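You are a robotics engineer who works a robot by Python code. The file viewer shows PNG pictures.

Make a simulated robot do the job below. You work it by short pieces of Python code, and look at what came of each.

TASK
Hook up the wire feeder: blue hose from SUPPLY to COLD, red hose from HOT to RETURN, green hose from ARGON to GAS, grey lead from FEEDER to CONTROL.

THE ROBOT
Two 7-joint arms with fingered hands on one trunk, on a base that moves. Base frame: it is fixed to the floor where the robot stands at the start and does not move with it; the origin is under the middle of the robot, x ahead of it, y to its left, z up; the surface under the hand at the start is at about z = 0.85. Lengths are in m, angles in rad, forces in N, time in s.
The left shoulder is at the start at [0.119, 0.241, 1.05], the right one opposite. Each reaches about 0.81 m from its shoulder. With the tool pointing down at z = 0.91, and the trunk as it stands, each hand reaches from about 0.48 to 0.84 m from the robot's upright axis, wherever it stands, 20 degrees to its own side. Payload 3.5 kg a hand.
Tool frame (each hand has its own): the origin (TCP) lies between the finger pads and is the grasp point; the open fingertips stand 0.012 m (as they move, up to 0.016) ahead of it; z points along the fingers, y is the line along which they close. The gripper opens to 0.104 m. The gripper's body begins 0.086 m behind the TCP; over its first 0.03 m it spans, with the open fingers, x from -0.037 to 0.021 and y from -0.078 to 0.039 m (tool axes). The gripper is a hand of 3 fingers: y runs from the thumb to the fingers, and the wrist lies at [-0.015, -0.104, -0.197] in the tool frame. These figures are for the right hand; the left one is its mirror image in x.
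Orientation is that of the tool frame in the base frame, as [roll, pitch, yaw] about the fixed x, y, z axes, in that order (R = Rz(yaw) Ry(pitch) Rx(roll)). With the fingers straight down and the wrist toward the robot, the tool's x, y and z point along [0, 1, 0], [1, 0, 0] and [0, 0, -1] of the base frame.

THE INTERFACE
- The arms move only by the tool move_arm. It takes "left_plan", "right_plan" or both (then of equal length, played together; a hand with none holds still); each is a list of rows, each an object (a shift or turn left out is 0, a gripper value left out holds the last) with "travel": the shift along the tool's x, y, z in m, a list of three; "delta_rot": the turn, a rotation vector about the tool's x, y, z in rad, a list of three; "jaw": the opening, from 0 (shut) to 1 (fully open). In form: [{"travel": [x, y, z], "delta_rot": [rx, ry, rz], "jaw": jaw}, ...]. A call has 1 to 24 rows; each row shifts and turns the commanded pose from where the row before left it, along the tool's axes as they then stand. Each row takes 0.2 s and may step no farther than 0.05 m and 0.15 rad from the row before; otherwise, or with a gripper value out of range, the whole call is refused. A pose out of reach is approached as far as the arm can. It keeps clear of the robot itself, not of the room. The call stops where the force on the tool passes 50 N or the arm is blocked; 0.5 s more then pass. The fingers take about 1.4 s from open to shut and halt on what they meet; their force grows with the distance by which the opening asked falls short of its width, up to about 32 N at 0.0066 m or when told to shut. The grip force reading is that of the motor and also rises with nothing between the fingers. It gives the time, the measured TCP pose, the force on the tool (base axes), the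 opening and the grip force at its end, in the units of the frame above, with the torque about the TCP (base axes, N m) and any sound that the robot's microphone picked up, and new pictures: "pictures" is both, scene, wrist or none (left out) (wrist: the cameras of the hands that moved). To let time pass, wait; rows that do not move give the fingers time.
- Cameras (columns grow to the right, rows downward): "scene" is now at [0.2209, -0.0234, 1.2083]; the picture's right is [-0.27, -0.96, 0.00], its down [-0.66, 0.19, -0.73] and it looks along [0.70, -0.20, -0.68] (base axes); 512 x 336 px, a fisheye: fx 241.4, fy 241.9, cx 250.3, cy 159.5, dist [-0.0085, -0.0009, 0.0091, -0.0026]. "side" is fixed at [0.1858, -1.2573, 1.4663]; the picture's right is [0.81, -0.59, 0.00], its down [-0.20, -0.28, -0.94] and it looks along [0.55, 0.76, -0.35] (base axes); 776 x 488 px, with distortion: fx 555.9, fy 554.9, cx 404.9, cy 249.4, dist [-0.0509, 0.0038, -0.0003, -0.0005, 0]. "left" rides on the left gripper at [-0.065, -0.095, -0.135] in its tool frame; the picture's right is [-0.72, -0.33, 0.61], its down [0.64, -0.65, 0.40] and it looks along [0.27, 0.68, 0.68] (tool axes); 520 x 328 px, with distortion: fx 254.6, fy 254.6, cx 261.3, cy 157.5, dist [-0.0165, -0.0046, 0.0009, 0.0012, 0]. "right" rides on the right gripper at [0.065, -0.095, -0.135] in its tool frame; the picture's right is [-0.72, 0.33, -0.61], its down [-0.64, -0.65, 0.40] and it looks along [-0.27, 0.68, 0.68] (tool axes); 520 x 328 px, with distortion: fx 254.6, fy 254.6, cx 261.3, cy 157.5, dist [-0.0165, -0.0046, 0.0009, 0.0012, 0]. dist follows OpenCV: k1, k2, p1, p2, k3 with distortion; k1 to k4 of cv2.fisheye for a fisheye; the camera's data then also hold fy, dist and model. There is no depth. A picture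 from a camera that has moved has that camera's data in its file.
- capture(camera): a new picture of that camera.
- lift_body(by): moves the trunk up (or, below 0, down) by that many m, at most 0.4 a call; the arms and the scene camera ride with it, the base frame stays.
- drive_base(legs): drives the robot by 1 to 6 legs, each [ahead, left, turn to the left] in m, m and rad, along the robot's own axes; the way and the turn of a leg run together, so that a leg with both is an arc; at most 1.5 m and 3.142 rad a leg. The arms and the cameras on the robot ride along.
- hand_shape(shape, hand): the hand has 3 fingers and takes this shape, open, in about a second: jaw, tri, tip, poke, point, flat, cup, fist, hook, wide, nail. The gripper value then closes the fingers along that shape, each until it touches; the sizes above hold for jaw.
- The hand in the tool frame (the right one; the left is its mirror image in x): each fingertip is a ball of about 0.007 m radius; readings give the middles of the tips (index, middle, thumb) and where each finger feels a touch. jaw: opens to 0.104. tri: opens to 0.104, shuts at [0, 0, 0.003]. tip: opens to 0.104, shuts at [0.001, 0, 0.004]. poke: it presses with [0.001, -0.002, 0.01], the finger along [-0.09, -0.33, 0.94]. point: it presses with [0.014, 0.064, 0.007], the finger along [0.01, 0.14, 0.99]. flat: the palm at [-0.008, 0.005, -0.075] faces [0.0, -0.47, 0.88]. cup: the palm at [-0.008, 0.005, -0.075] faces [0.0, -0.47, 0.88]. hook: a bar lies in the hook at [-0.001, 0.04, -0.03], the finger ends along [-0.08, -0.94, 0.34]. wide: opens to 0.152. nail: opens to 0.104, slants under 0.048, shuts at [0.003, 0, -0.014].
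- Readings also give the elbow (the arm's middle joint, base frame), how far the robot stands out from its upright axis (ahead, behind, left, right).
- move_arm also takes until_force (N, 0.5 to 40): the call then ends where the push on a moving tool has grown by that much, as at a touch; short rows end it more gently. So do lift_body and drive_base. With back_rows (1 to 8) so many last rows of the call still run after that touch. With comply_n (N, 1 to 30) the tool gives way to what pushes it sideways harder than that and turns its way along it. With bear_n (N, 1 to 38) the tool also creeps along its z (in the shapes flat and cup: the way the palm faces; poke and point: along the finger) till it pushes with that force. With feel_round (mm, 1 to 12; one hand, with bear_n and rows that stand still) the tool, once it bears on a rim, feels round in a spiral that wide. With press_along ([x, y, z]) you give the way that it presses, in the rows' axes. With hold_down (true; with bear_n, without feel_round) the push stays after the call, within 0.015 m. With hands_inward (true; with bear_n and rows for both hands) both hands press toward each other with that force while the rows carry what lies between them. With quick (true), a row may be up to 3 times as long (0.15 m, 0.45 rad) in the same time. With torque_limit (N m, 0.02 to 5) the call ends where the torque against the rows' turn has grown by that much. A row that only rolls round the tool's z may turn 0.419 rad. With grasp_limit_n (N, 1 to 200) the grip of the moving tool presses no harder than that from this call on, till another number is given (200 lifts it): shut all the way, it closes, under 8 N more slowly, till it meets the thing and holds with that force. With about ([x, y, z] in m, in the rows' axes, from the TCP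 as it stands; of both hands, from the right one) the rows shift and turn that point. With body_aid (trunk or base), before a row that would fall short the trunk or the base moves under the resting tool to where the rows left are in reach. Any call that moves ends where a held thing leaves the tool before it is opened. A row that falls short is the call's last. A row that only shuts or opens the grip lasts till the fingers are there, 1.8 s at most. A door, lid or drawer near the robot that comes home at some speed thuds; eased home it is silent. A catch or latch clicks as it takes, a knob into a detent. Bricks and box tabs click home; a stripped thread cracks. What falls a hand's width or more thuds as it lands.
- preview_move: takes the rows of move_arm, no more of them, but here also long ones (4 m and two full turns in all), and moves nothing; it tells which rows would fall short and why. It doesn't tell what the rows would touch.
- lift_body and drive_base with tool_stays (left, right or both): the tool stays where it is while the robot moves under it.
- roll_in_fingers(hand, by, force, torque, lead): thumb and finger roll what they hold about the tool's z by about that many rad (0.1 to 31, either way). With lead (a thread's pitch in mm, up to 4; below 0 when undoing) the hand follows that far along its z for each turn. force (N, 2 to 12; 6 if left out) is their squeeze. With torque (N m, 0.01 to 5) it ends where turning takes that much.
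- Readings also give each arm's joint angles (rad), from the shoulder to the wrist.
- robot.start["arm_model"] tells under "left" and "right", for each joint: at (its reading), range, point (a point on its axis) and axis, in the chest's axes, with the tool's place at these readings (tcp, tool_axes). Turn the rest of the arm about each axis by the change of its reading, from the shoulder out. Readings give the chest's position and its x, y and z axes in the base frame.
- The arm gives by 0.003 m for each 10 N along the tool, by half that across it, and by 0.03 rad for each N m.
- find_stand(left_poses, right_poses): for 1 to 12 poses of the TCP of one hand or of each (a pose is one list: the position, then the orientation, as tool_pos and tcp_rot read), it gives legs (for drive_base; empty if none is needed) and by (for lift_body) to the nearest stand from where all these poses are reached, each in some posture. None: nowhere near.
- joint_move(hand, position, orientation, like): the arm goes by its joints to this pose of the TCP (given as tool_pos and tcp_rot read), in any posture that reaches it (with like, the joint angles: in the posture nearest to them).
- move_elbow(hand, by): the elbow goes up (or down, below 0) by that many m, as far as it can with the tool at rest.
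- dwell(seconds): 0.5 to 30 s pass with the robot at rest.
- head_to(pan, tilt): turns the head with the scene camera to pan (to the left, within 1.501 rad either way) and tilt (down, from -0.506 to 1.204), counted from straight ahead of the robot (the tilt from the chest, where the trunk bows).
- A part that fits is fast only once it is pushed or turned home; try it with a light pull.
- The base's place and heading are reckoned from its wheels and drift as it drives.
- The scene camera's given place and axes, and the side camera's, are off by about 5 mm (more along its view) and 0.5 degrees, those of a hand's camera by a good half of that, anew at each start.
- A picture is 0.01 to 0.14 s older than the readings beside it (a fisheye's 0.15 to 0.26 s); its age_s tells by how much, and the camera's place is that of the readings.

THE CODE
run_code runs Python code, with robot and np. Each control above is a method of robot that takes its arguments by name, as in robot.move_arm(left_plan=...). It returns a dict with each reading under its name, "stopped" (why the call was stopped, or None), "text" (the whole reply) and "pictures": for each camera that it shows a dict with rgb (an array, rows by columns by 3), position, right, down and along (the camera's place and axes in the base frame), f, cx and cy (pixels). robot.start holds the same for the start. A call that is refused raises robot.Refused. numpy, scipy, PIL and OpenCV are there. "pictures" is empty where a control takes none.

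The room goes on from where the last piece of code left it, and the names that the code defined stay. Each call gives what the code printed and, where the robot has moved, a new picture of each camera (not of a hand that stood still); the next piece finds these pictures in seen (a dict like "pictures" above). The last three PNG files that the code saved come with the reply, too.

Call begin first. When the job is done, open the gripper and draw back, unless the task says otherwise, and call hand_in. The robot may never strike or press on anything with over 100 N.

Request:
begin()

```text
The code runs in /workdir/runs/start0.
time: 0.0
left_tool_pos: [0.5658, 0.0547, 1.2478]
left_tcp_rot: [-3.14, 0.002, 1.571]
left_contact_force: [-0.5, 1.0, 0.4]
left_moment: [-0.01, 0.01, -0.01]
left_finger_gap: 0.1035
left_grip_force: 0.1
left_shape: jaw
left_fingertips: [[-0.0063, 0.0578, 0.0032], [0.0115, 0.059, 0.0041], [-0.0002, -0.0589, 0.0021]]
left_joint angles: [2.456, 0.016, -0.937, 0.873, 1.098, -2.011, 0.735]
left_elbow: [0.358, 0.2214, 1.2372]
right_tool_pos: [0.4277, -0.2674, 1.1138]
right_tcp_rot: [3.141, 0.001, 1.571]
right_contact_force: [-0.2, -0.4, 0.1]
right_moment: [-0.04, 0.0, -0.03]
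right_finger_gap: 0.1038
right_grip_force: 0.1
right_shape: jaw
right_fingertips: [[0.0062, 0.0583, 0.003], [-0.0112, 0.0591, 0.0035], [-0.0002, -0.0586, 0.0024]]
right_joint angles: [2.189, 1.026, -0.883, 2.122, 1.655, -2.011, 1.059]
right_elbow: [0.2765, -0.4897, 1.1248]
trunk travel left (down, up): [-0.15, 0.604]
robot x, y, heading: [0.001, -0.0022, -0.004]
stands out: [0.641, 0.24, 0.306, 0.561]
chest position: [0.1004, -0.0002, 1.0559]
chest axes: [[0.9606, 0.0, -0.2779], [0.0, 1.0, 0.0], [0.2779, 0.0, 0.9606]]
head pan, tilt: [-0.278, 0.752]
at 0 s; pictures: scene, right, left, side
```

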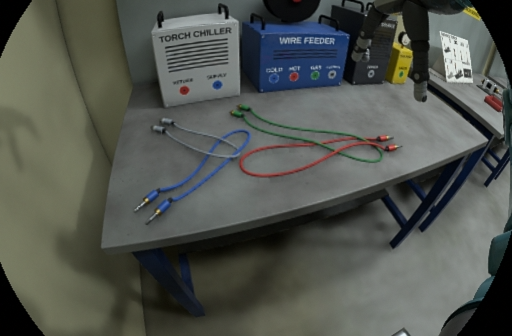

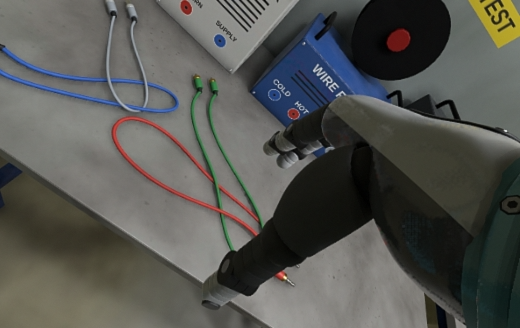

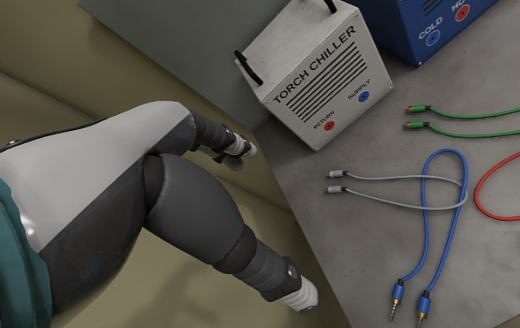

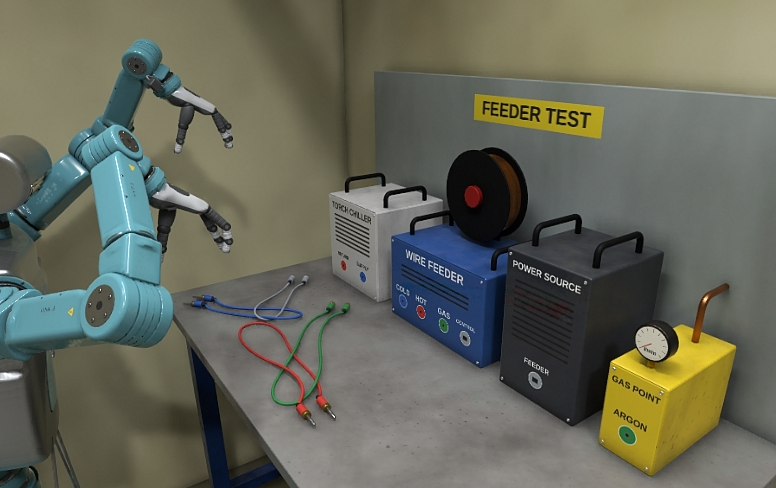

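```python
import numpy as np, cv2, os, json
from PIL import Image
from scipy.spatial.transform import Rotation as Rot
S=robot.start
print(S.keys())
for k,v in S['pictures'].items():
    print(k,{kk:(vv if kk!='rgb' else vv.shape) for kk,vv in v.items()})
print(S['arm_model'])
print(os.getcwd(), os.listdir('.'))
def zoom(p,box=None,s=3,name='z.png'):
    im=p['rgb'] if isinstance(p,dict) else p
    if box is not None:
        x0,y0,x1,y1=box; im=im[y0:y1,x0:x1]
    im=cv2.resize(im,None,fx=s,fy=s,interpolation=cv2.INTER_CUBIC)
    Image.fromarray(im).save(name)
zoom(S['pictures']['side'],(160,150,776,488),2.5,'a.png')
zoom(S['pictures']['scene'],(100,0,460,260),4,'b.png')
zoom(S['pictures']['left'],(260,0,520,328),4,'c.png')
```

```text
dict_keys(['stopped', 'text', 'time', 'left_tool_pos', 'left_tcp_rot', 'left_contact_force', 'left_moment', 'left_finger_gap', 'left_grip_force', 'left_shape', 'left_fingertips', 'left_joint angles', 'left_elbow', 'right_tool_pos', 'right_tcp_rot', 'right_contact_force', 'right_moment', 'right_finger_gap', 'right_grip_force', 'right_shape', 'right_fingertips', 'right_joint angles', 'right_elbow', 'trunk travel left (down, up)', 'robot x, y, heading', 'stands out', 'chest position', 'chest axes', 'head pan, tilt', 'pictures', 'arm_model'])
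scene {'position': array([ 0.2209, -0.0234,  1.2083]), 'right': array([-0.2744, -0.9616,  0.    ]), 'down': array([-0.6576,  0.1876, -0.7297]), 'along': array([ 0.7016, -0.2002, -0.6838]), 'f': 241.4, 'cx': 250.3, 'cy': 159.5, 'fy': 241.9, 'dist': array([-0.0085, -0.0009,  0.0091, -0.0026]), 'model': 'fisheye', 'age_s': 0.174, 'rgb': (336, 512, 3)}
right {'position': array([ 0.3344, -0.2025,  1.2465]), 'right': array([ 0.3266, -0.7186,  0.614 ]), 'down': array([-0.6519, -0.6416, -0.4042]), 'along': array([ 0.6843, -0.2682, -0.6781]), 'f': 254.6, 'cx': 261.3, 'cy': 157.5, 'fy': 254.6, 'dist': array([-0.0165, -0.0046,  0.0009,  0.0012,  0.    ]), 'model': 'radial', 'age_s': 0.102, 'rgb': (328, 520, 3)}
left {'position': array([ 0.4708, -0.0114,  1.3827]), 'right': array([-0.3262, -0.719 , -0.6138]), 'down': array([-0.652 ,  0.6412, -0.4046]), 'along': array([ 0.6845,  0.2682, -0.6779]), 'f': 254.6, 'cx': 261.3, 'cy': 157.5, 'fy': 254.6, 'dist': array([-0.0165, -0.0046,  0.0009,  0.0012,  0.    ]), 'model': 'radial', 'age_s': 0.089, 'rgb': (328, 520, 3)}
side {'position': array([ 0.1858, -1.2573,  1.4663]), 'right': array([ 0.811 , -0.5851,  0.    ]), 'down': array([-0.2031, -0.2816, -0.9378]), 'along': array([ 0.5487,  0.7605, -0.3472]), 'f': 555.9, 'cx': 404.9, 'cy': 249.4, 'fy': 554.9, 'dist': array([-0.0509,  0.0038, -0.0003, -0.0005,  0.    ]), 'model': 'radial', 'age_s': 0.102, 'rgb': (488, 776, 3)}
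{'left': {'at': [2.4562, 0.01623, -0.93759, 0.87197, 1.09799, -2.0101, 0.73461], 'range': [[-1.15192, 2.96706], [-0.40143, 2.56563], [-2.56563, 2.56563], [0.03491, 2.51327], [-2.86234, 2.86234], [-2.00713, 2.00713], [-3.00197, 3.00197]], 'point': [[0.02, 0.1735, 0.0], [0.02, 0.2405, 0.0], [0.0773, 0.242, 0.07], [0.198, 0.2222, 0.2445], [0.2258, 0.1834, 0.325], [0.2377, 0.0686, 0.475], [0.2817, 0.0686, 0.4421]], 'axis': [[0.0, -1.0, 0.0], [-0.7742, 0.0, 0.633], [-0.6329, -0.0162, -0.7741], [0.6301, -0.5917, -0.5029], [-0.0627, 0.6067, -0.7924], [-0.4021, -0.7421, -0.5363], [-0.8001, 0.0, 0.5999]], 'slides': [False, False, False, False, False, False, False], 'tcp': [0.3928, 0.0535, 0.3146], 'tool_axes': [[0.0, 1.0, 0.0], [0.9606, 0.0, 0.278], [0.278, 0.0, -0.9606]]}, 'right': {'at': [2.18794, 1.02625, -0.88383, 2.12249, 1.65475, -2.00992, 1.05907], 'range': [[-1.15192, 2.96706], [-0.40143, 2.56563], [-2.56563, 2.56563], [0.03491, 2.51327], [-2.86234, 2.86234], [-2.00713, 2.00713], [-3.00197, 3.00197]], 'point': [[0.02, -0.1735, 0.0], [0.02, -0.2405, 0.0], [0.0582, -0.3179, 0.0271], [0.1524, -0.487, 0.1163], [0.1587, -0.4316, 0.1914], [0.1445, -0.2821, 0.3068], [0.1885, -0.2821, 0.2738]], 'axis': [[0.0, -1.0, 0.0], [0.5787, 0.0, -0.8156], [0.4225, -0.8553, 0.2998], [-0.8898, -0.3286, 0.3166], [-0.0747, 0.7894, 0.6093], [0.5232, -0.4891, 0.6978], [0.8001, 0.0001, -0.5999]], 'slides': [False, False, False, False, False, False, False], 'tcp': [0.2997, -0.267, 0.1463], 'tool_axes': [[-0.0004, 1.0, -0.0004], [0.9606, 0.0005, 0.278], [0.278, -0.0003, -0.9606]]}}
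/workdir/runs/start0 ['now.json', '.link', '.new', '.mark', '.shown', 'printed.txt', 'pics']
at 0 s; pictures: a.png, b.png, c.png
```

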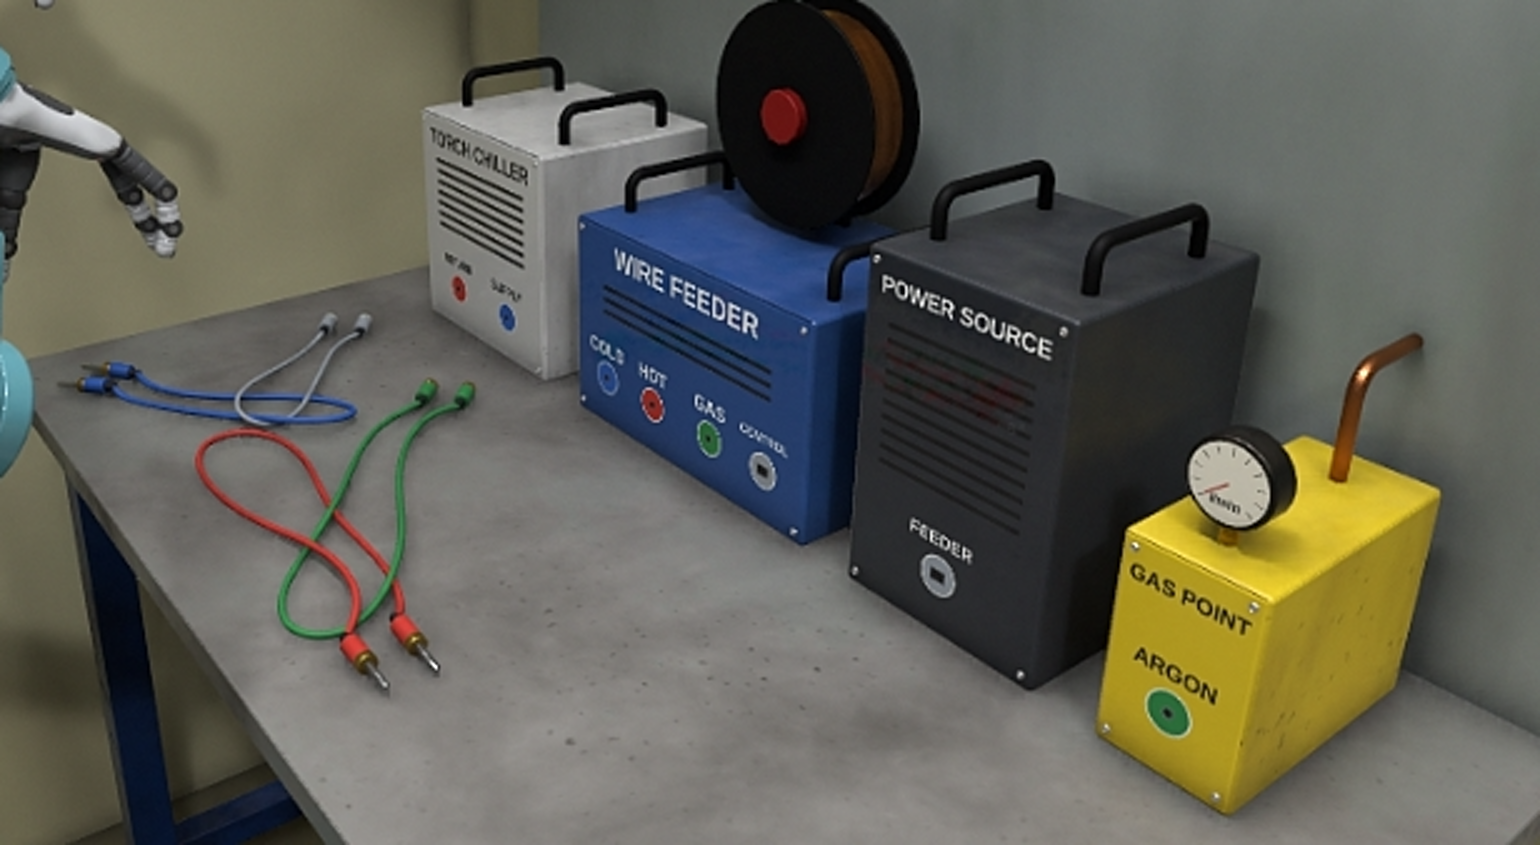

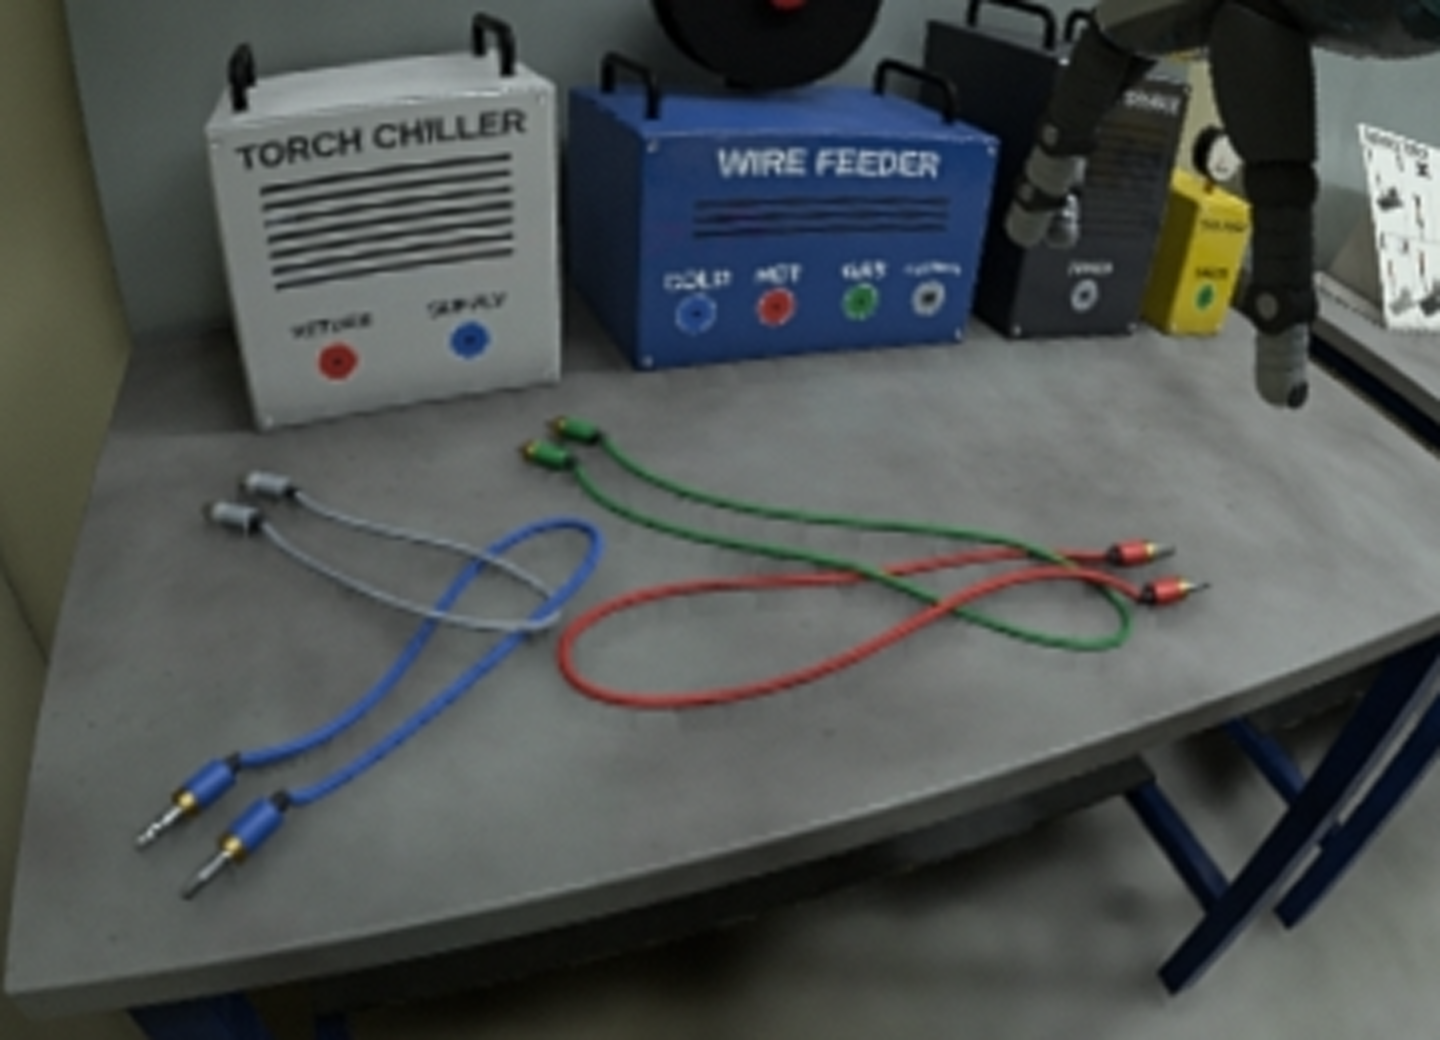

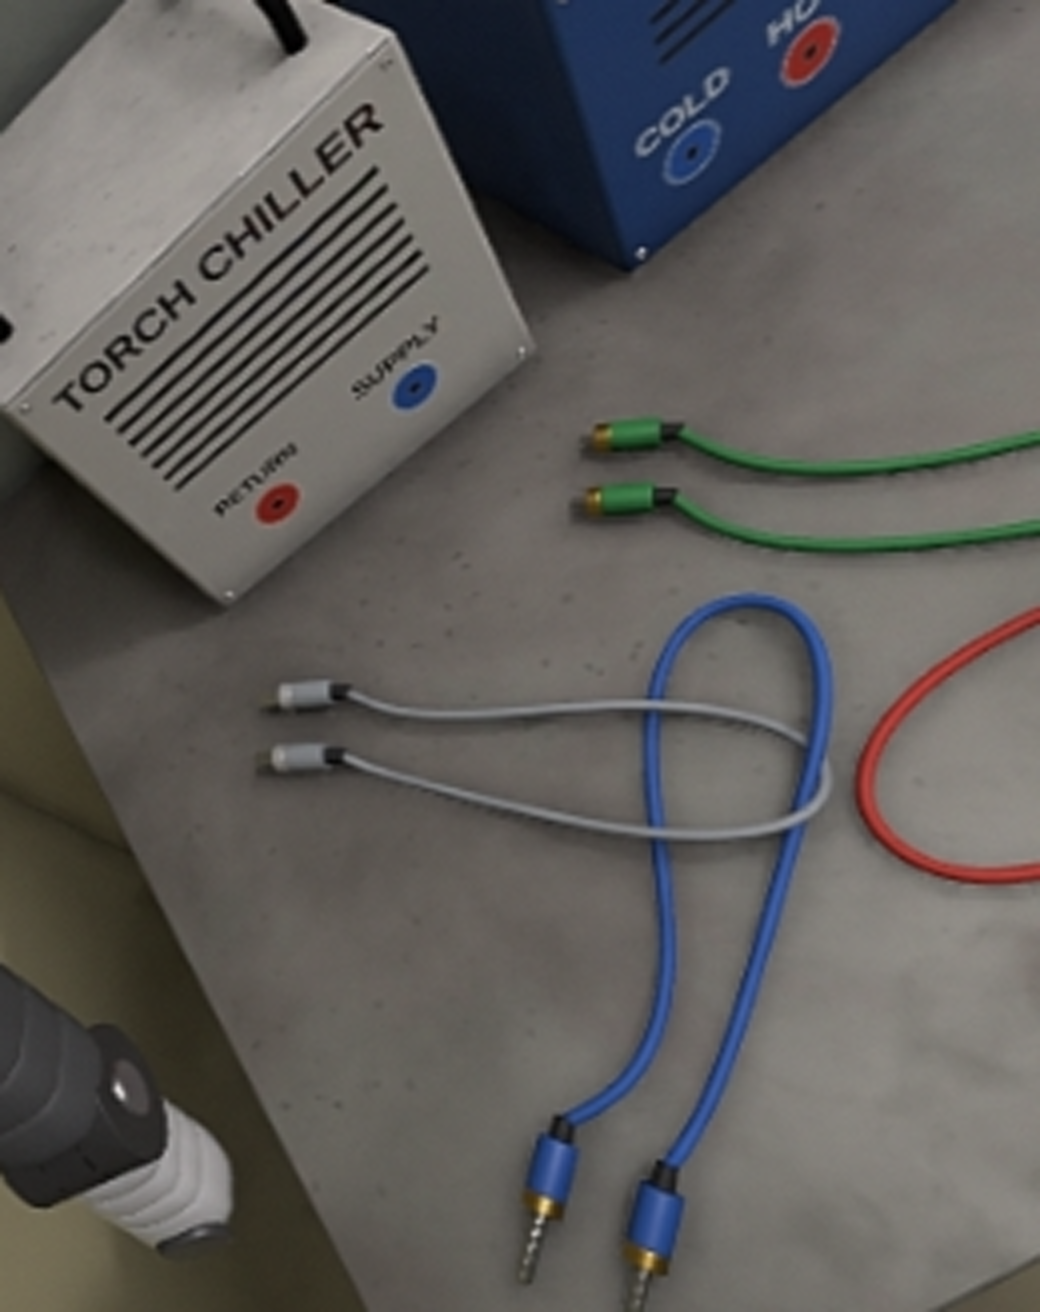

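```python
lib = r'''
import numpy as np, cv2
from PIL import Image
from scipy.spatial.transform import Rotation as Rot
from scipy.optimize import least_squares
np.set_printoptions(precision=4,suppress=True,linewidth=160)
def Kmat(p): return np.array([[p['f'],0,p['cx']],[0,p.get('fy',p['f']),p['cy']],[0,0,1.]])
def Rcam(p):
    R=np.array([p['right'],p['down'],p['along']]).T
    u,s,vt=np.linalg.svd(R); return u@vt
def ray(p,uv):
    pts=np.array(uv,float).reshape(-1,1,2)
    if p['model']=='fisheye': n=cv2.fisheye.undistortPoints(pts,Kmat(p),np.array(p['dist'],float))
    else: n=cv2.undistortPoints(pts,Kmat(p),np.array(p['dist'],float))
    n=n.reshape(-1,2); d=np.c_[n,np.ones(len(n))]@Rcam(p).T
    d/=np.linalg.norm(d,axis=1)[:,None]
    return d[0] if np.ndim(uv)==1 else d
def proj(p,X):
    Xc=(np.atleast_2d(X)-p['position'])@Rcam(p)
    if p['model']=='fisheye': uv=cv2.fisheye.projectPoints(Xc.reshape(-1,1,3),np.zeros(3),np.zeros(3),Kmat(p),np.array(p['dist'],float))[0]
    else: uv=cv2.projectPoints(Xc.reshape(-1,1,3),np.zeros(3),np.zeros(3),Kmat(p),np.array(p['dist'],float))[0]
    uv=uv.reshape(-1,2)
    return uv[0] if np.ndim(X)==1 else uv
def onz(p,uv,z):
    d=ray(p,uv); return p['position']+d*(z-p['position'][2])/d[2]
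def onplane(p,uv,P0,n):
    d=ray(p,uv); return p['position']+d*np.dot(np.array(P0)-p['position'],n)/np.dot(d,n)
def tri(obs):
    A=np.zeros((3,3));b=np.zeros(3)
    for p,uv in obs:
        d=ray(p,uv);M=np.eye(3)-np.outer(d,d);A+=M;b+=M@p['position']
    X=np.linalg.solve(A,b)
    r=least_squares(lambda X:np.concatenate([proj(p,X)-np.array(uv) for p,uv in obs]),X)
    return r.x,np.round(r.fun,1)
def zoom(p,box=None,s=3,name='z.png',grid=0,marks=None):
    im=p['rgb'] if isinstance(p,dict) else p
    x0=y0=0
    if box is not None:
        x0,y0,x1,y1=[int(v) for v in box]; x0=max(x0,0);y0=max(y0,0); im=im[y0:y1,x0:x1]
    h,w=im.shape[:2]
    im=cv2.resize(np.ascontiguousarray(im),None,fx=s,fy=s,interpolation=cv2.INTER_CUBIC)
    if grid:
        for x in range((x0//grid+1)*grid,x0+w,grid):
            X=int((x-x0+.5)*s); cv2.line(im,(X,0),(X,8),(255,255,0),1); cv2.putText(im,str(x),(X-12,20),0,.4,(255,255,0),1)
        for y in range((y0//grid+1)*grid,y0+h,grid):
            Y=int((y-y0+.5)*s); cv2.line(im,(0,Y),(8,Y),(255,255,0),1); cv2.putText(im,str(y),(10,Y+4),0,.4,(255,255,0),1)
    if marks is not None:
        for m in marks:
            cv2.drawMarker(im,(int(round((m[0]-x0+.5)*s-.5)),int(round((m[1]-y0+.5)*s-.5))),(255,0,255),cv2.MARKER_CROSS,9,1)
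    if name: Image.fromarray(im).save(name)
    return im
def unz(uv,box,s): return np.array([(uv[0]+.5)/s-.5+box[0],(uv[1]+.5)/s-.5+box[1]])
def ortho(p,P0,ex,ey,w,h,res,name=None):
    # picture centred on P0, right = ex, down = ey
    W=int(w/res);H=int(h/res)
    gx,gy=np.meshgrid((np.arange(W)-W/2)*res,(np.arange(H)-H/2)*res)
    X=np.array(P0)+gx[...,None]*np.array(ex)+gy[...,None]*np.array(ey)
    X=X.reshape(-1,3)
    Xc=(X-p['position'])@Rcam(p)
    a=Xc[:,0]/Xc[:,2];b=Xc[:,1]/Xc[:,2];r2=a*a+b*b;k=p['dist']
    if p['model']=='fisheye':
        r=np.sqrt(r2)+1e-12;t=np.arctan(r);td=t*(1+k[0]*t**2+k[1]*t**4+k[2]*t**6+k[3]*t**8);a2=a*td/r;b2=b*td/r
    else:
        f=1+k[0]*r2+k[1]*r2**2;a2=a*f+2*k[2]*a*b+k[3]*(r2+2*a*a);b2=b*f+k[2]*(r2+2*b*b)+2*k[3]*a*b
        a2[r2>3]=1e3
    a2[Xc[:,2]<=0]=1e3
    u=(p['f']*a2+p['cx']).reshape(H,W).astype(np.float32);v=(p['fy']*b2+p['cy']).reshape(H,W).astype(np.float32)
    im=cv2.remap(p['rgb'],u,v,cv2.INTER_CUBIC)
    if name: Image.fromarray(im).save(name)
    return im
'''
open('lib.py','w').write(lib); exec(lib)
P0=S['pictures']
sd=lambda u,v:(P0['side'],unz((u,v),(160,150),2.5))
sc=lambda u,v:(P0['scene'],unz((u,v),(100,0),4))
lf=lambda u,v:(P0['left'],unz((u,v),(260,0),4))
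rt=lambda u,v:(P0['right'],np.array([u,v]))
pts={'RETURN':[sd(459,289),sc(338,360),lf(277,503),rt(186,7)],
'SUPPLY':[sd(507,317),sc(469,339),lf(415,386),rt(220,41)],
'COLD':[sd(607,378),sc(696,313),lf(692,152),rt(274,95)],
'HOT':[sd(652,405),sc(775,306),lf(810,51),rt(293,114)],
'GAS':[sd(709,439),sc(861,301)],
'CONTROL':[sd(762,470),sc(928,297)],
'FEEDER':[sd(937,576),sc(1084,295)],
'ARGON':[sd(1167,713),sc(1205,298)],
'blueA':[sd(120,370),sc(210,780),lf(553,1168)],
'blueB':[sd(97,385),sc(256,822),lf(657,1220)],
'greyA':[sd(363,322),sc(270,486),lf(305,694)],
'greyB':[sd(328,323),sc(233,517),lf(300,757)],
'greenA':[sd(465,394),sc(579,430),lf(635,434)],
'greenB':[sd(427,391),sc(550,455),lf(627,498)],
'redA':[sd(404,629),sc(1133,552)],
'redB':[sd(356,649),sc(1167,590)],
'chBL':[sd(434,312),sc(259,430),lf(228,606)],
'chBR':[sd(546,381),sc(560,380),lf(537,351)],
'wfBL':[sd(581,405),sc(640,371),lf(631,272)],
'wfBR':[sd(803,546),sc(966,342)],
'psBL':[sd(850,575),sc(1008,339)],
'psBR':[sd(1030,690),sc(1140,335)],
'gpBL':[sd(1097,735),sc(1176,335)],
'gpBR':[sd(1226,815),sc(1224,334)],
}
E0={}
for k,o in pts.items():
    X,r=tri(o);E0[k]=X;print(k,X,r)
ims=[ortho(P0[c],[0.7,-0.2,0.855],[0,-1,0],[-1,0,0],1.4,0.8,0.001,'o_%s.png'%c) for c in ['scene','side','right']]
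```

```text
RETURN [ 0.8819 -0.0138  0.8984] [ 2.2 -1.   1.6 -0.3  1.3  1.4 -1.3 -1.2]
SUPPLY [ 0.881  -0.1135  0.8991] [ 2.  -0.8  1.8 -0.5  1.2  1.5 -1.3 -1.5]
COLD [ 0.8799 -0.292   0.8993] [ 1.6 -1.2  1.2 -0.5  1.1  1.6 -0.9 -0.9]
HOT [ 0.8799 -0.3615  0.8995] [ 1.5 -1.4  1.4 -0.5  1.   1.7 -0.7 -0.8]
GAS [ 0.8796 -0.4382  0.8954] [ 0.1 -0.4  0.1  0.6]
CONTROL [ 0.8797 -0.507   0.896 ] [ 0.1 -0.3  0.1  0.6]
FEEDER [ 0.881  -0.6974  0.8939] [ 0.1 -0.2  0.1  0.6]
ARGON [ 0.8822 -0.8882  0.8929] [ 0.  -0.1  0.   0.2]
blueA [0.5376 0.0848 0.8566] [ 3.4 -1.   0.4  0.1  0.3  2.1]
blueB [0.506  0.0618 0.8569] [ 3.  -0.8  0.5  0.2  0.1  1.8]
greyA [0.7916 0.0482 0.8587] [ 1.5 -0.6  0.5 -0.9  0.4  2.1]
greyB [0.7618 0.0726 0.8577] [ 1.9 -1.   0.9 -0.5  0.2  2.4]
greenA [ 0.7931 -0.1714  0.8586] [ 1.3 -1.   0.7 -0.5  0.4  1.7]
greenB [ 0.7662 -0.1437  0.8586] [ 1.4 -1.   0.7 -0.4  0.4  1.8]
redA [ 0.5581 -0.4839  0.8605] [ 0.5 -0.7  0.5  1.2]
redB [ 0.5198 -0.4839  0.8594] [ 0.6 -0.7  0.5  1.2]
chBL [0.8848 0.0558 0.8488] [ 1.5 -1.7  1.5  0.2  0.1  2.3]
chBR [ 0.8823 -0.18    0.8517] [ 1.1 -1.1  0.9 -0.2  0.4  1.6]
wfBL [ 0.8818 -0.2444  0.8513] [ 1.3 -1.3  0.4 -0.3  0.8  1.8]
wfBR [ 0.8801 -0.5594  0.849 ] [ 0.1 -0.2  0.1  0.3]
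psBL [ 0.8818 -0.6114  0.8484] [ 0.1 -0.2  0.1  0.4]
psBR [ 0.8772 -0.7903  0.8518] [-0.  0. -0. -0.]
gpBL [ 0.8751 -0.8471  0.8519] [-0.  0. -0. -0.]
gpBR [ 0.8792 -0.9394  0.8498] [ 0.  -0.   0.   0.1]
at 0 s; pictures: o_scene.png, o_side.png, o_right.png
```

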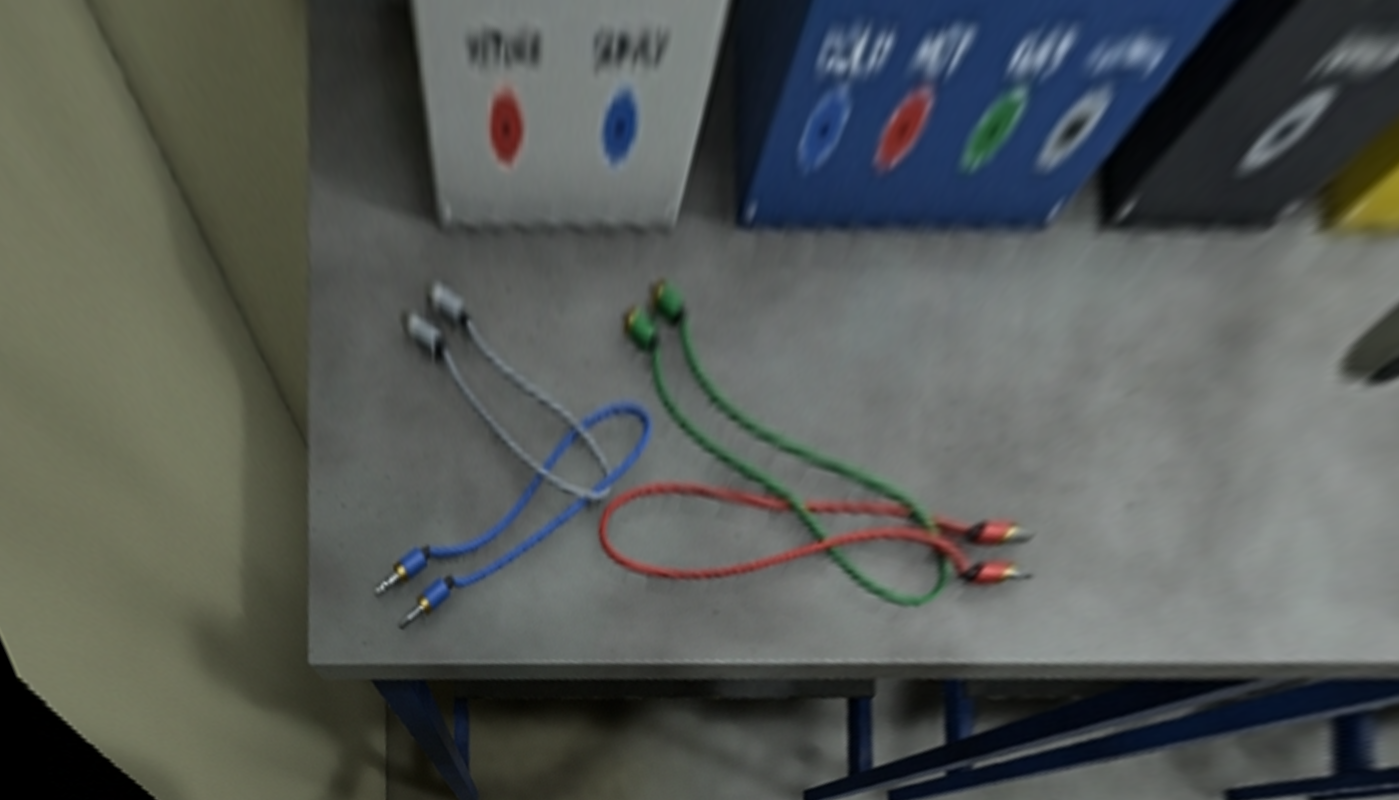

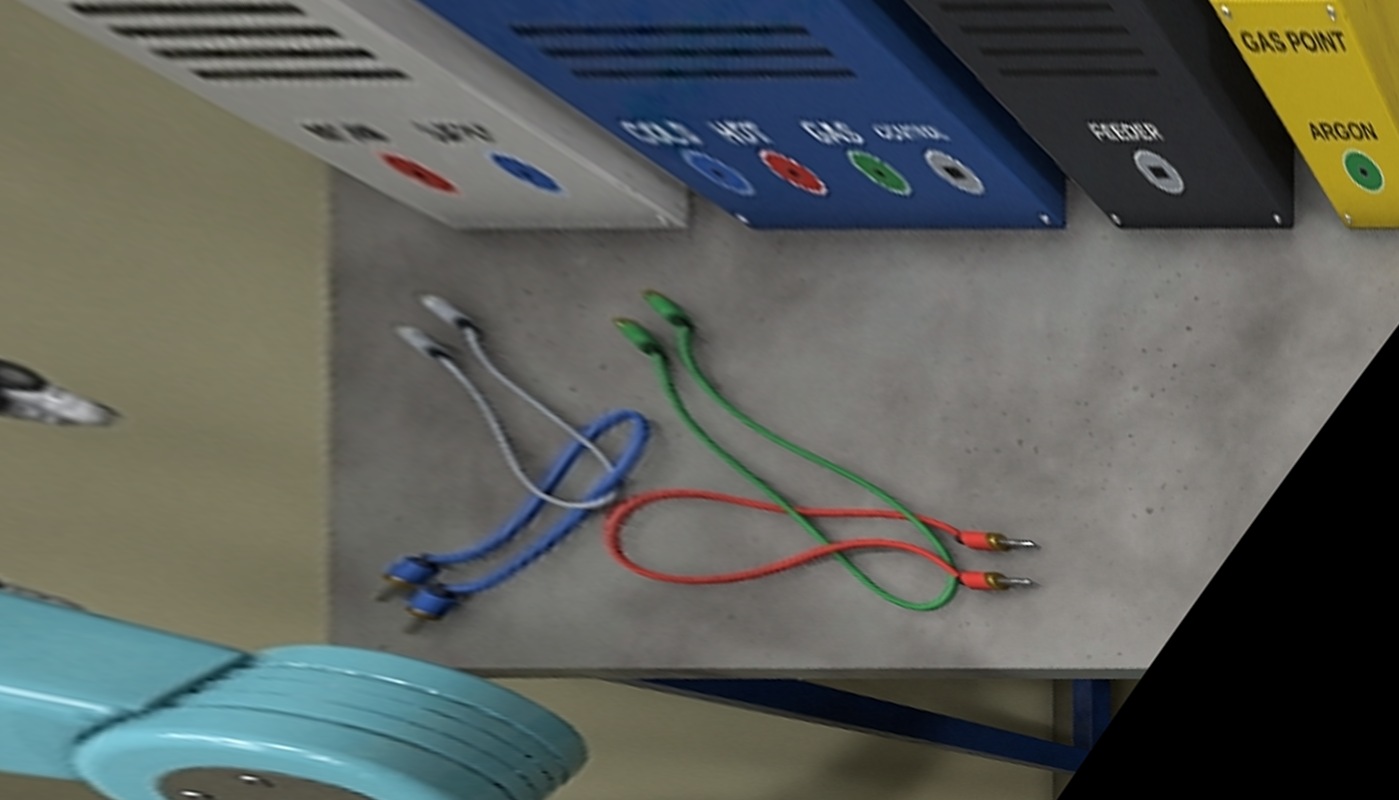

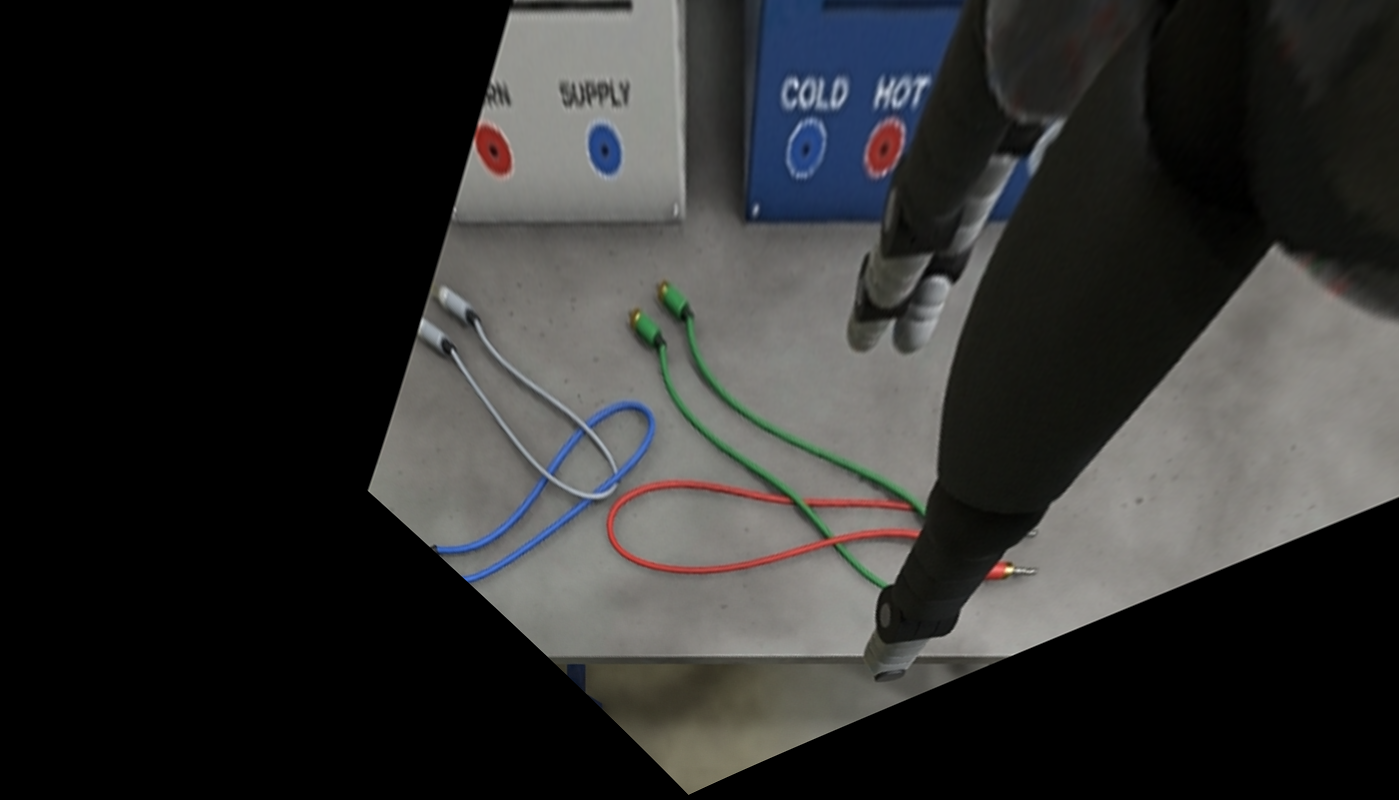

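```python
import time
lib2=r'''
ST={'r':robot.start}
def upd(r):
    ST['r']=r; return r
def pose(h,r=None):
    r=r or ST['r']
    return np.array(r[h+'_tool_pos'],float),Rot.from_euler('xyz',r[h+'_tcp_rot']).as_matrix()
def eul(R): return Rot.from_matrix(R).as_euler('xyz')
def rows_between(p0,R0,p1,R1,step=0.03,rstep=0.1,jaw=None,nmin=1):
    rv=Rot.from_matrix(R0.T@R1).as_rotvec()
    n=max(nmin,int(np.ceil(np.linalg.norm(p1-p0)/step-1e-9)),int(np.ceil(np.linalg.norm(rv)/rstep-1e-9)))
    rows=[];R=R0.copy();dR=Rot.from_rotvec(rv/n).as_matrix()
    for i in range(n):
        row={'travel':[float(v) for v in R.T@((p1-p0)/n)],'delta_rot':[float(v) for v in rv/n]}
        if jaw is not None: row['jaw']=float(jaw)
        rows.append(row);R=R@dR
    return rows
def brief(h,r=None):
    r=r or ST['r']
    print(h,'t=%.1f'%r['time'],'pos',np.array(r[h+'_tool_pos']),'rot',np.array(r[h+'_tcp_rot']),'F',r[h+'_contact_force'],'M',r[h+'_moment'],'gap',r[h+'_finger_gap'],'grip',r[h+'_grip_force'],'stop',r['stopped'])
KNOWN=('time','left_','right_','trunk travel','robot x','stands out','chest ','head pan')
def extra(r):
    for l in r['text'].split('\n'):
        if l.strip() and not l.startswith(KNOWN): print('   >>',l)
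def play(h,rows,**kw):
    for i in range(0,len(rows),24):
        r=upd(robot.move_arm(**{h+'_plan':rows[i:i+24]},**kw)); extra(r)
        if r['stopped']: break
    return r
def goto(h,p,R=None,step=0.03,rstep=0.1,jaw=None,quiet=False,**kw):
    p0,R0=pose(h)
    if R is None: R=R0
    r=play(h,rows_between(p0,R0,np.array(p,float),R,step,rstep,jaw),**kw)
    if not quiet: brief(h)
    return r
def rel(h,d,step=0.03,**kw):
    return goto(h,pose(h)[0]+np.array(d,float),None,step=step,**kw)
def jaw(h,j,**kw):
    r=play(h,[{'jaw':float(j)}],**kw); brief(h); return r
def preview(h,wps):
    p0,R0=pose(h);rows=[]
    for p,R in wps:
        rows+=rows_between(p0,R0,np.array(p,float),R,10,10);p0,R0=np.array(p,float),R
    r=robot.preview_move(**{h+'_plan':rows}); print(r['text']); return r
def cap(c):
    r=robot.capture(camera=c); return r['pictures'][c]
AM=robot.start['arm_model']
def chest(r=None):
    r=r or ST['r']; return np.array(r['chest position'],float),np.array(r['chest axes'],float).T
def fk(h,q,ch=None):
    m=AM[h];c,Rc=ch or chest()
    R=np.eye(3);t=np.zeros(3);pts=[]
    for i in range(7):
        a=np.array(m['axis'][i],float);a/=np.linalg.norm(a);pt=np.array(m['point'][i])
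        pts.append(c+Rc@(R@pt+t))
        Ri=Rot.from_rotvec(a*(q[i]-m['at'][i])).as_matrix()
        t=t+R@(pt-Ri@pt);R=R@Ri
    return c+Rc@(R@np.array(m['tcp'])+t),Rc@R@np.array(m['tool_axes']).T,np.array(pts)
def ik(h,p,R,q0,ch=None,w=0.003):
    rg=np.array(AM[h]['range']);q0=np.clip(q0,rg[:,0]+.021,rg[:,1]-.021)
    def f(q):
        pp,RR,_=fk(h,q,ch)
        return np.r_[pp-p,0.3*Rot.from_matrix(RR@R.T).as_rotvec(),w*(q-q0)]
    s=least_squares(f,q0,bounds=(rg[:,0]+.02,rg[:,1]-.02),xtol=1e-5,ftol=1e-5)
    return s.x,np.linalg.norm(s.fun[:6])
def Rz(a): return Rot.from_euler('z',a).as_matrix()
def Ry(a): return Rot.from_euler('y',a).as_matrix()
def Rx(a): return Rot.from_euler('x',a).as_matrix()
def Rgrasp(h,head,tilt,roll=0):
    # plug points along heading `head`; camera on the cable side; hand leans back by tilt
    B=np.array([[-1,0,0],[0,1,0],[0,0,-1.]]).T if h=='right' else np.array([[1,0,0],[0,-1,0],[0,0,-1.]]).T
    return Rz(head)@Rx(roll)@Ry(-tilt)@B
'''
open('lib2.py','w').write(lib2); exec(lib2)
for h in ['left','right']:
    p,R,pts=fk(h,S[h+'_joint angles']);print(p,pose(h)[0],eul(R));print(pts)
print(Rgrasp('right',0,0.3))
r=upd(robot.head_to(pan=0.0,tilt=1.2)); zoom(r['pictures']['scene'],None,2,'a.png'); hd1=r['pictures']['scene']
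r=upd(robot.head_to(pan=1.0,tilt=0.8)); zoom(r['pictures']['scene'],None,2,'b.png'); hd2=r['pictures']['scene']
r=upd(robot.head_to(pan=-1.0,tilt=0.9)); zoom(r['pictures']['scene'],None,2,'c.png'); hd3=r['pictures']['scene']
print(r['text'])
```

```text
[0.5648 0.0531 1.2489] [0.5658 0.0547 1.2478] [-3.1414 -0.0004  1.5703]
[[0.1196 0.1733 1.0503]
 [0.1196 0.2403 1.0503]
 [0.1941 0.2418 1.1016]
 [0.3586 0.2219 1.2357]
 [0.4076 0.1831 1.3053]
 [0.4605 0.0682 1.4461]
 [0.4936 0.0682 1.4023]]
[ 0.4288 -0.2673  1.1137] [ 0.4277 -0.2674  1.1138] [3.1406 0.0004 1.571 ]
[[ 0.1196 -0.1737  1.0503]
 [ 0.1196 -0.2407  1.0503]
 [ 0.1638 -0.3181  1.0658]
 [ 0.2791 -0.4872  1.1255]
 [ 0.3059 -0.4318  1.1959]
 [ 0.3241 -0.2824  1.3109]
 [ 0.3572 -0.2824  1.267 ]]
[[-0.9553  0.      0.2955]
 [ 0.      1.      0.    ]
 [-0.2955  0.     -0.9553]]
time: 5.3
left_tool_pos: [0.5658, 0.0547, 1.2478]
left_tcp_rot: [-3.14, 0.002, 1.571]
left_contact_force: [-0.5, -0.6, -0.1]
left_moment: [0.01, -0.01, 0.04]
left_finger_gap: 0.1035
left_grip_force: 0.0
left_shape: jaw
left_fingertips: [[-0.0063, 0.0578, 0.0032], [0.0115, 0.059, 0.0041], [-0.0002, -0.0589, 0.0021]]
left_joint angles: [2.456, 0.016, -0.937, 0.873, 1.098, -2.011, 0.735]
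left_elbow: [0.358, 0.2214, 1.2372]
right_tool_pos: [0.4277, -0.2674, 1.1138]
right_tcp_rot: [3.141, 0.001, 1.571]
right_contact_force: [-0.1, 0.1, 0.2]
right_moment: [0.01, 0.01, -0.01]
right_finger_gap: 0.1038
right_grip_force: 0.0
right_shape: jaw
right_fingertips: [[0.0062, 0.0583, 0.003], [-0.0112, 0.0591, 0.0035], [-0.0002, -0.0586, 0.0024]]
right_joint angles: [2.189, 1.026, -0.883, 2.122, 1.655, -2.011, 1.059]
right_elbow: [0.2765, -0.4897, 1.1248]
trunk travel left (down, up): [-0.15, 0.604]
robot x, y, heading: [0.001, -0.0022, -0.004]
stands out: [0.641, 0.24, 0.306, 0.561]
chest position: [0.1004, -0.0002, 1.0559]
chest axes: [[0.9606, 0.0, -0.2779], [0.0, 1.0, 0.0], [0.2779, 0.0, 0.9606]]
head pan, tilt: [-1.0, 0.899]
at 5 s; pictures: scene, side, a.png, b.png, c.png
```

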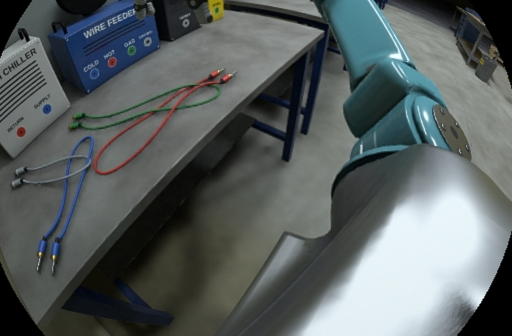

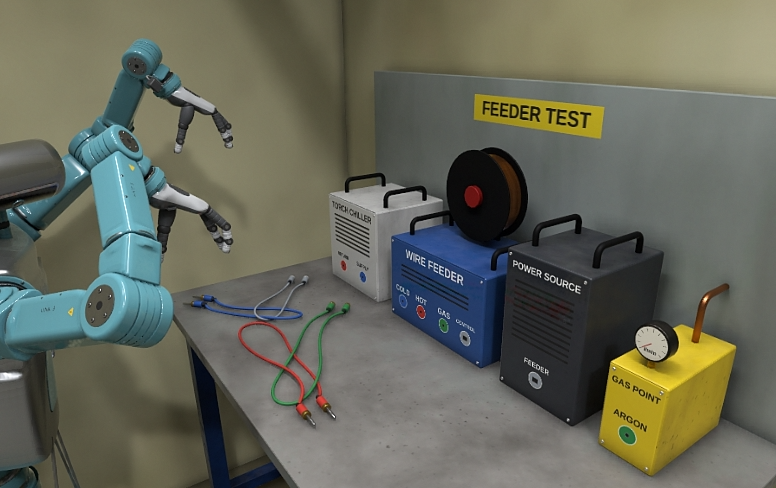

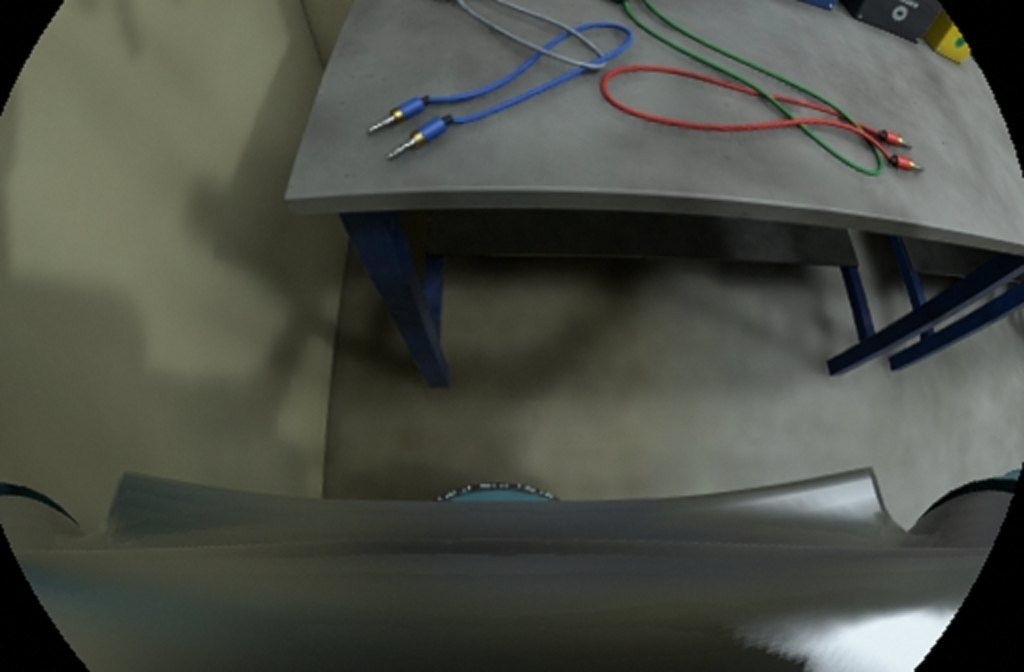

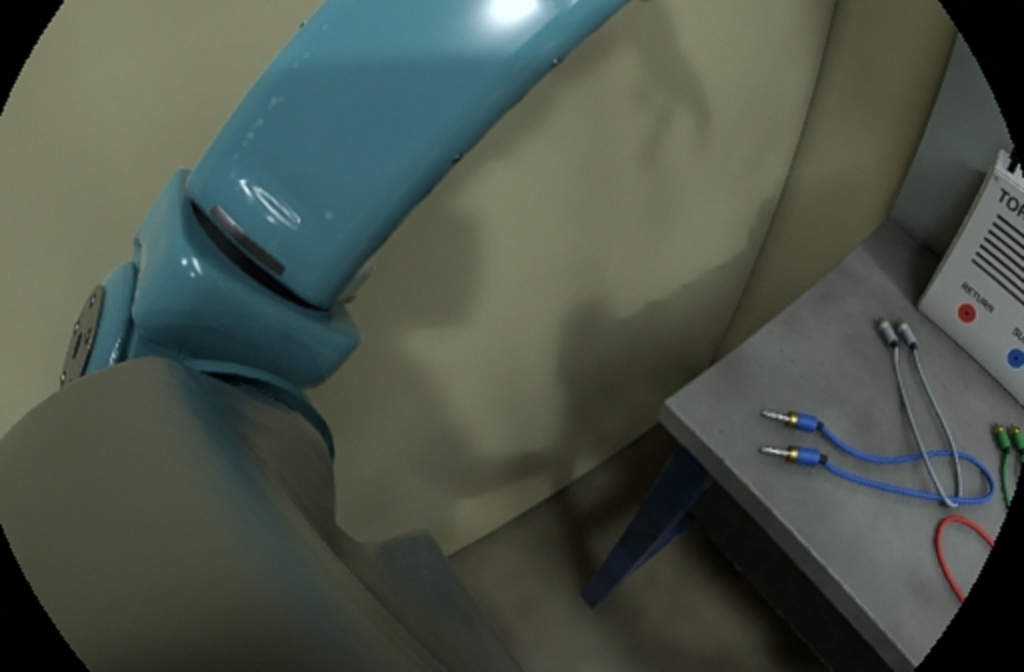

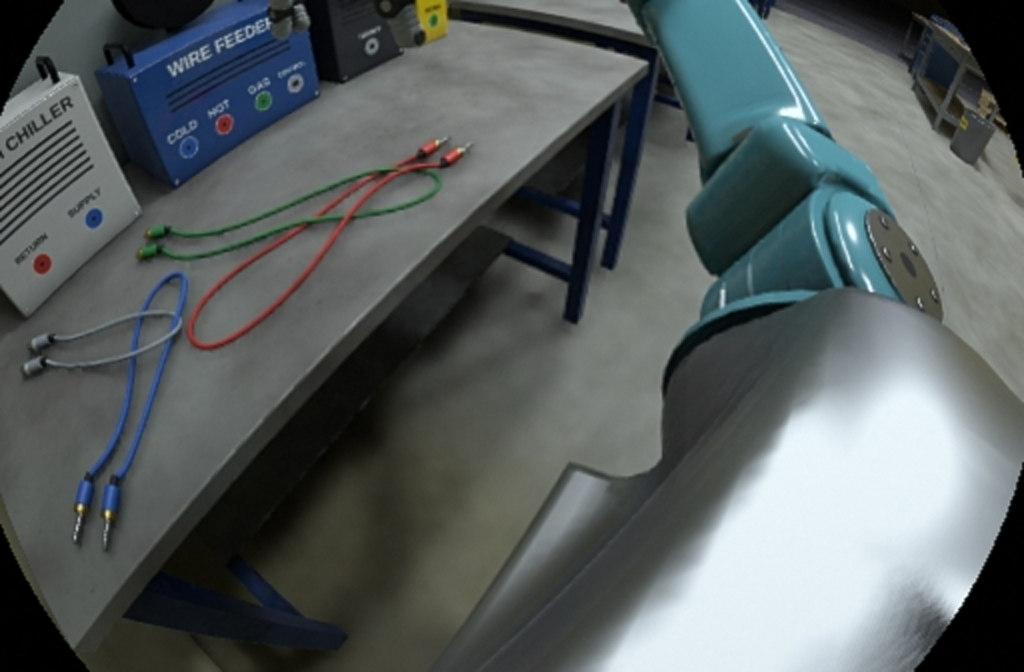

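```python
for uv in [(322,495),(335,330),(350,240)]: print('wall',onz(hd1,unz(uv,(0,0),2),0))
for uv in [(450,555),(655,425)]: print('wall',onz(hd2,unz(uv,(0,0),2),0))
print('legL',onz(hd1,unz((437,386),(0,0),2),0),'legR',onz(hd1,unz((833,373),(0,0),2),0))
print('corner',onz(hd1,unz((286,197),(0,0),2),0.85),onz(hd3,unz((648,62),(0,0),2),0.85))
print('tops')
for n,uv in [('ch',(538,157)),('wf',(817,322)),('ps',(1078,322)),('gp',(1268,600))]:
    print(n,onplane(P0['side'],unz(uv,(160,150),2.5),[0.88,0,0],[1,0,0]))
r=upd(robot.head_to(pan=-0.2,tilt=0.75))
def pl(p,R): return [float(v) for v in np.r_[p,eul(R)]]
for nm,y in [('RET',-0.014),('SUP',-0.113),('COLD',-0.292),('CTRL',-0.507),('ARG',-0.888)]:
    for h in ['right','left']:
        r=robot.find_stand(**{h+'_poses':[pl([0.865,y,0.897],Rgrasp(h,0,0.3)),pl([0.80,y,0.897],Rgrasp(h,0,0.3))]})
        print(nm,h,r['text'])
```

```text
wall [0.1861 0.4469 0.    ]
wall [0.6248 0.4485 0.    ]
wall [0.9046 0.4419 0.    ]
wall [0.2637 0.4316 0.    ]
wall [0.9658 0.4343 0.    ]
legL [0.4761 0.1607 0.    ] legR [ 0.4822 -0.9954  0.    ]
corner [0.4409 0.1923 0.85  ] [ 0.4401 -1.0305  0.85  ]
tops
ch [ 0.88   -0.1716  1.0849]
wf [ 0.88   -0.5605  1.0476]
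ps [ 0.88   -0.7877  1.1267]
gp [ 0.88   -0.9372  1.0049]
RET right legs: [[0.15, 0.0, 0.0], [0.0, 0.0, 0.524]]
by: 0.0
RET left legs: [[0.3, -0.075, 0.0]]
by: 0.1
SUP right legs: [[0.15, 0.0, 0.0], [0.0, 0.0, 0.262]]
by: -0.1
SUP left legs: [[0.15, -0.075, 0.0], [0.0, 0.0, -0.524]]
by: 0.0
COLD right legs: [[0.3, -0.075, 0.0]]
by: 0.1
COLD left legs: [[0.15, -0.15, 0.0], [0.0, 0.0, -0.524]]
by: -0.1
CTRL right legs: [[0.3, -0.225, 0.0]]
by: 0.1
CTRL left legs: [[0.3, -0.375, 0.0], [0.0, 0.0, -0.262]]
by: 0.1
ARG right legs: [[0.3, -0.6, 0.0]]
by: 0.1
ARG left legs: [[0.3, -0.75, 0.0], [0.0, 0.0, -0.262]]
by: 0.1
at 7 s; pictures: scene, side
```

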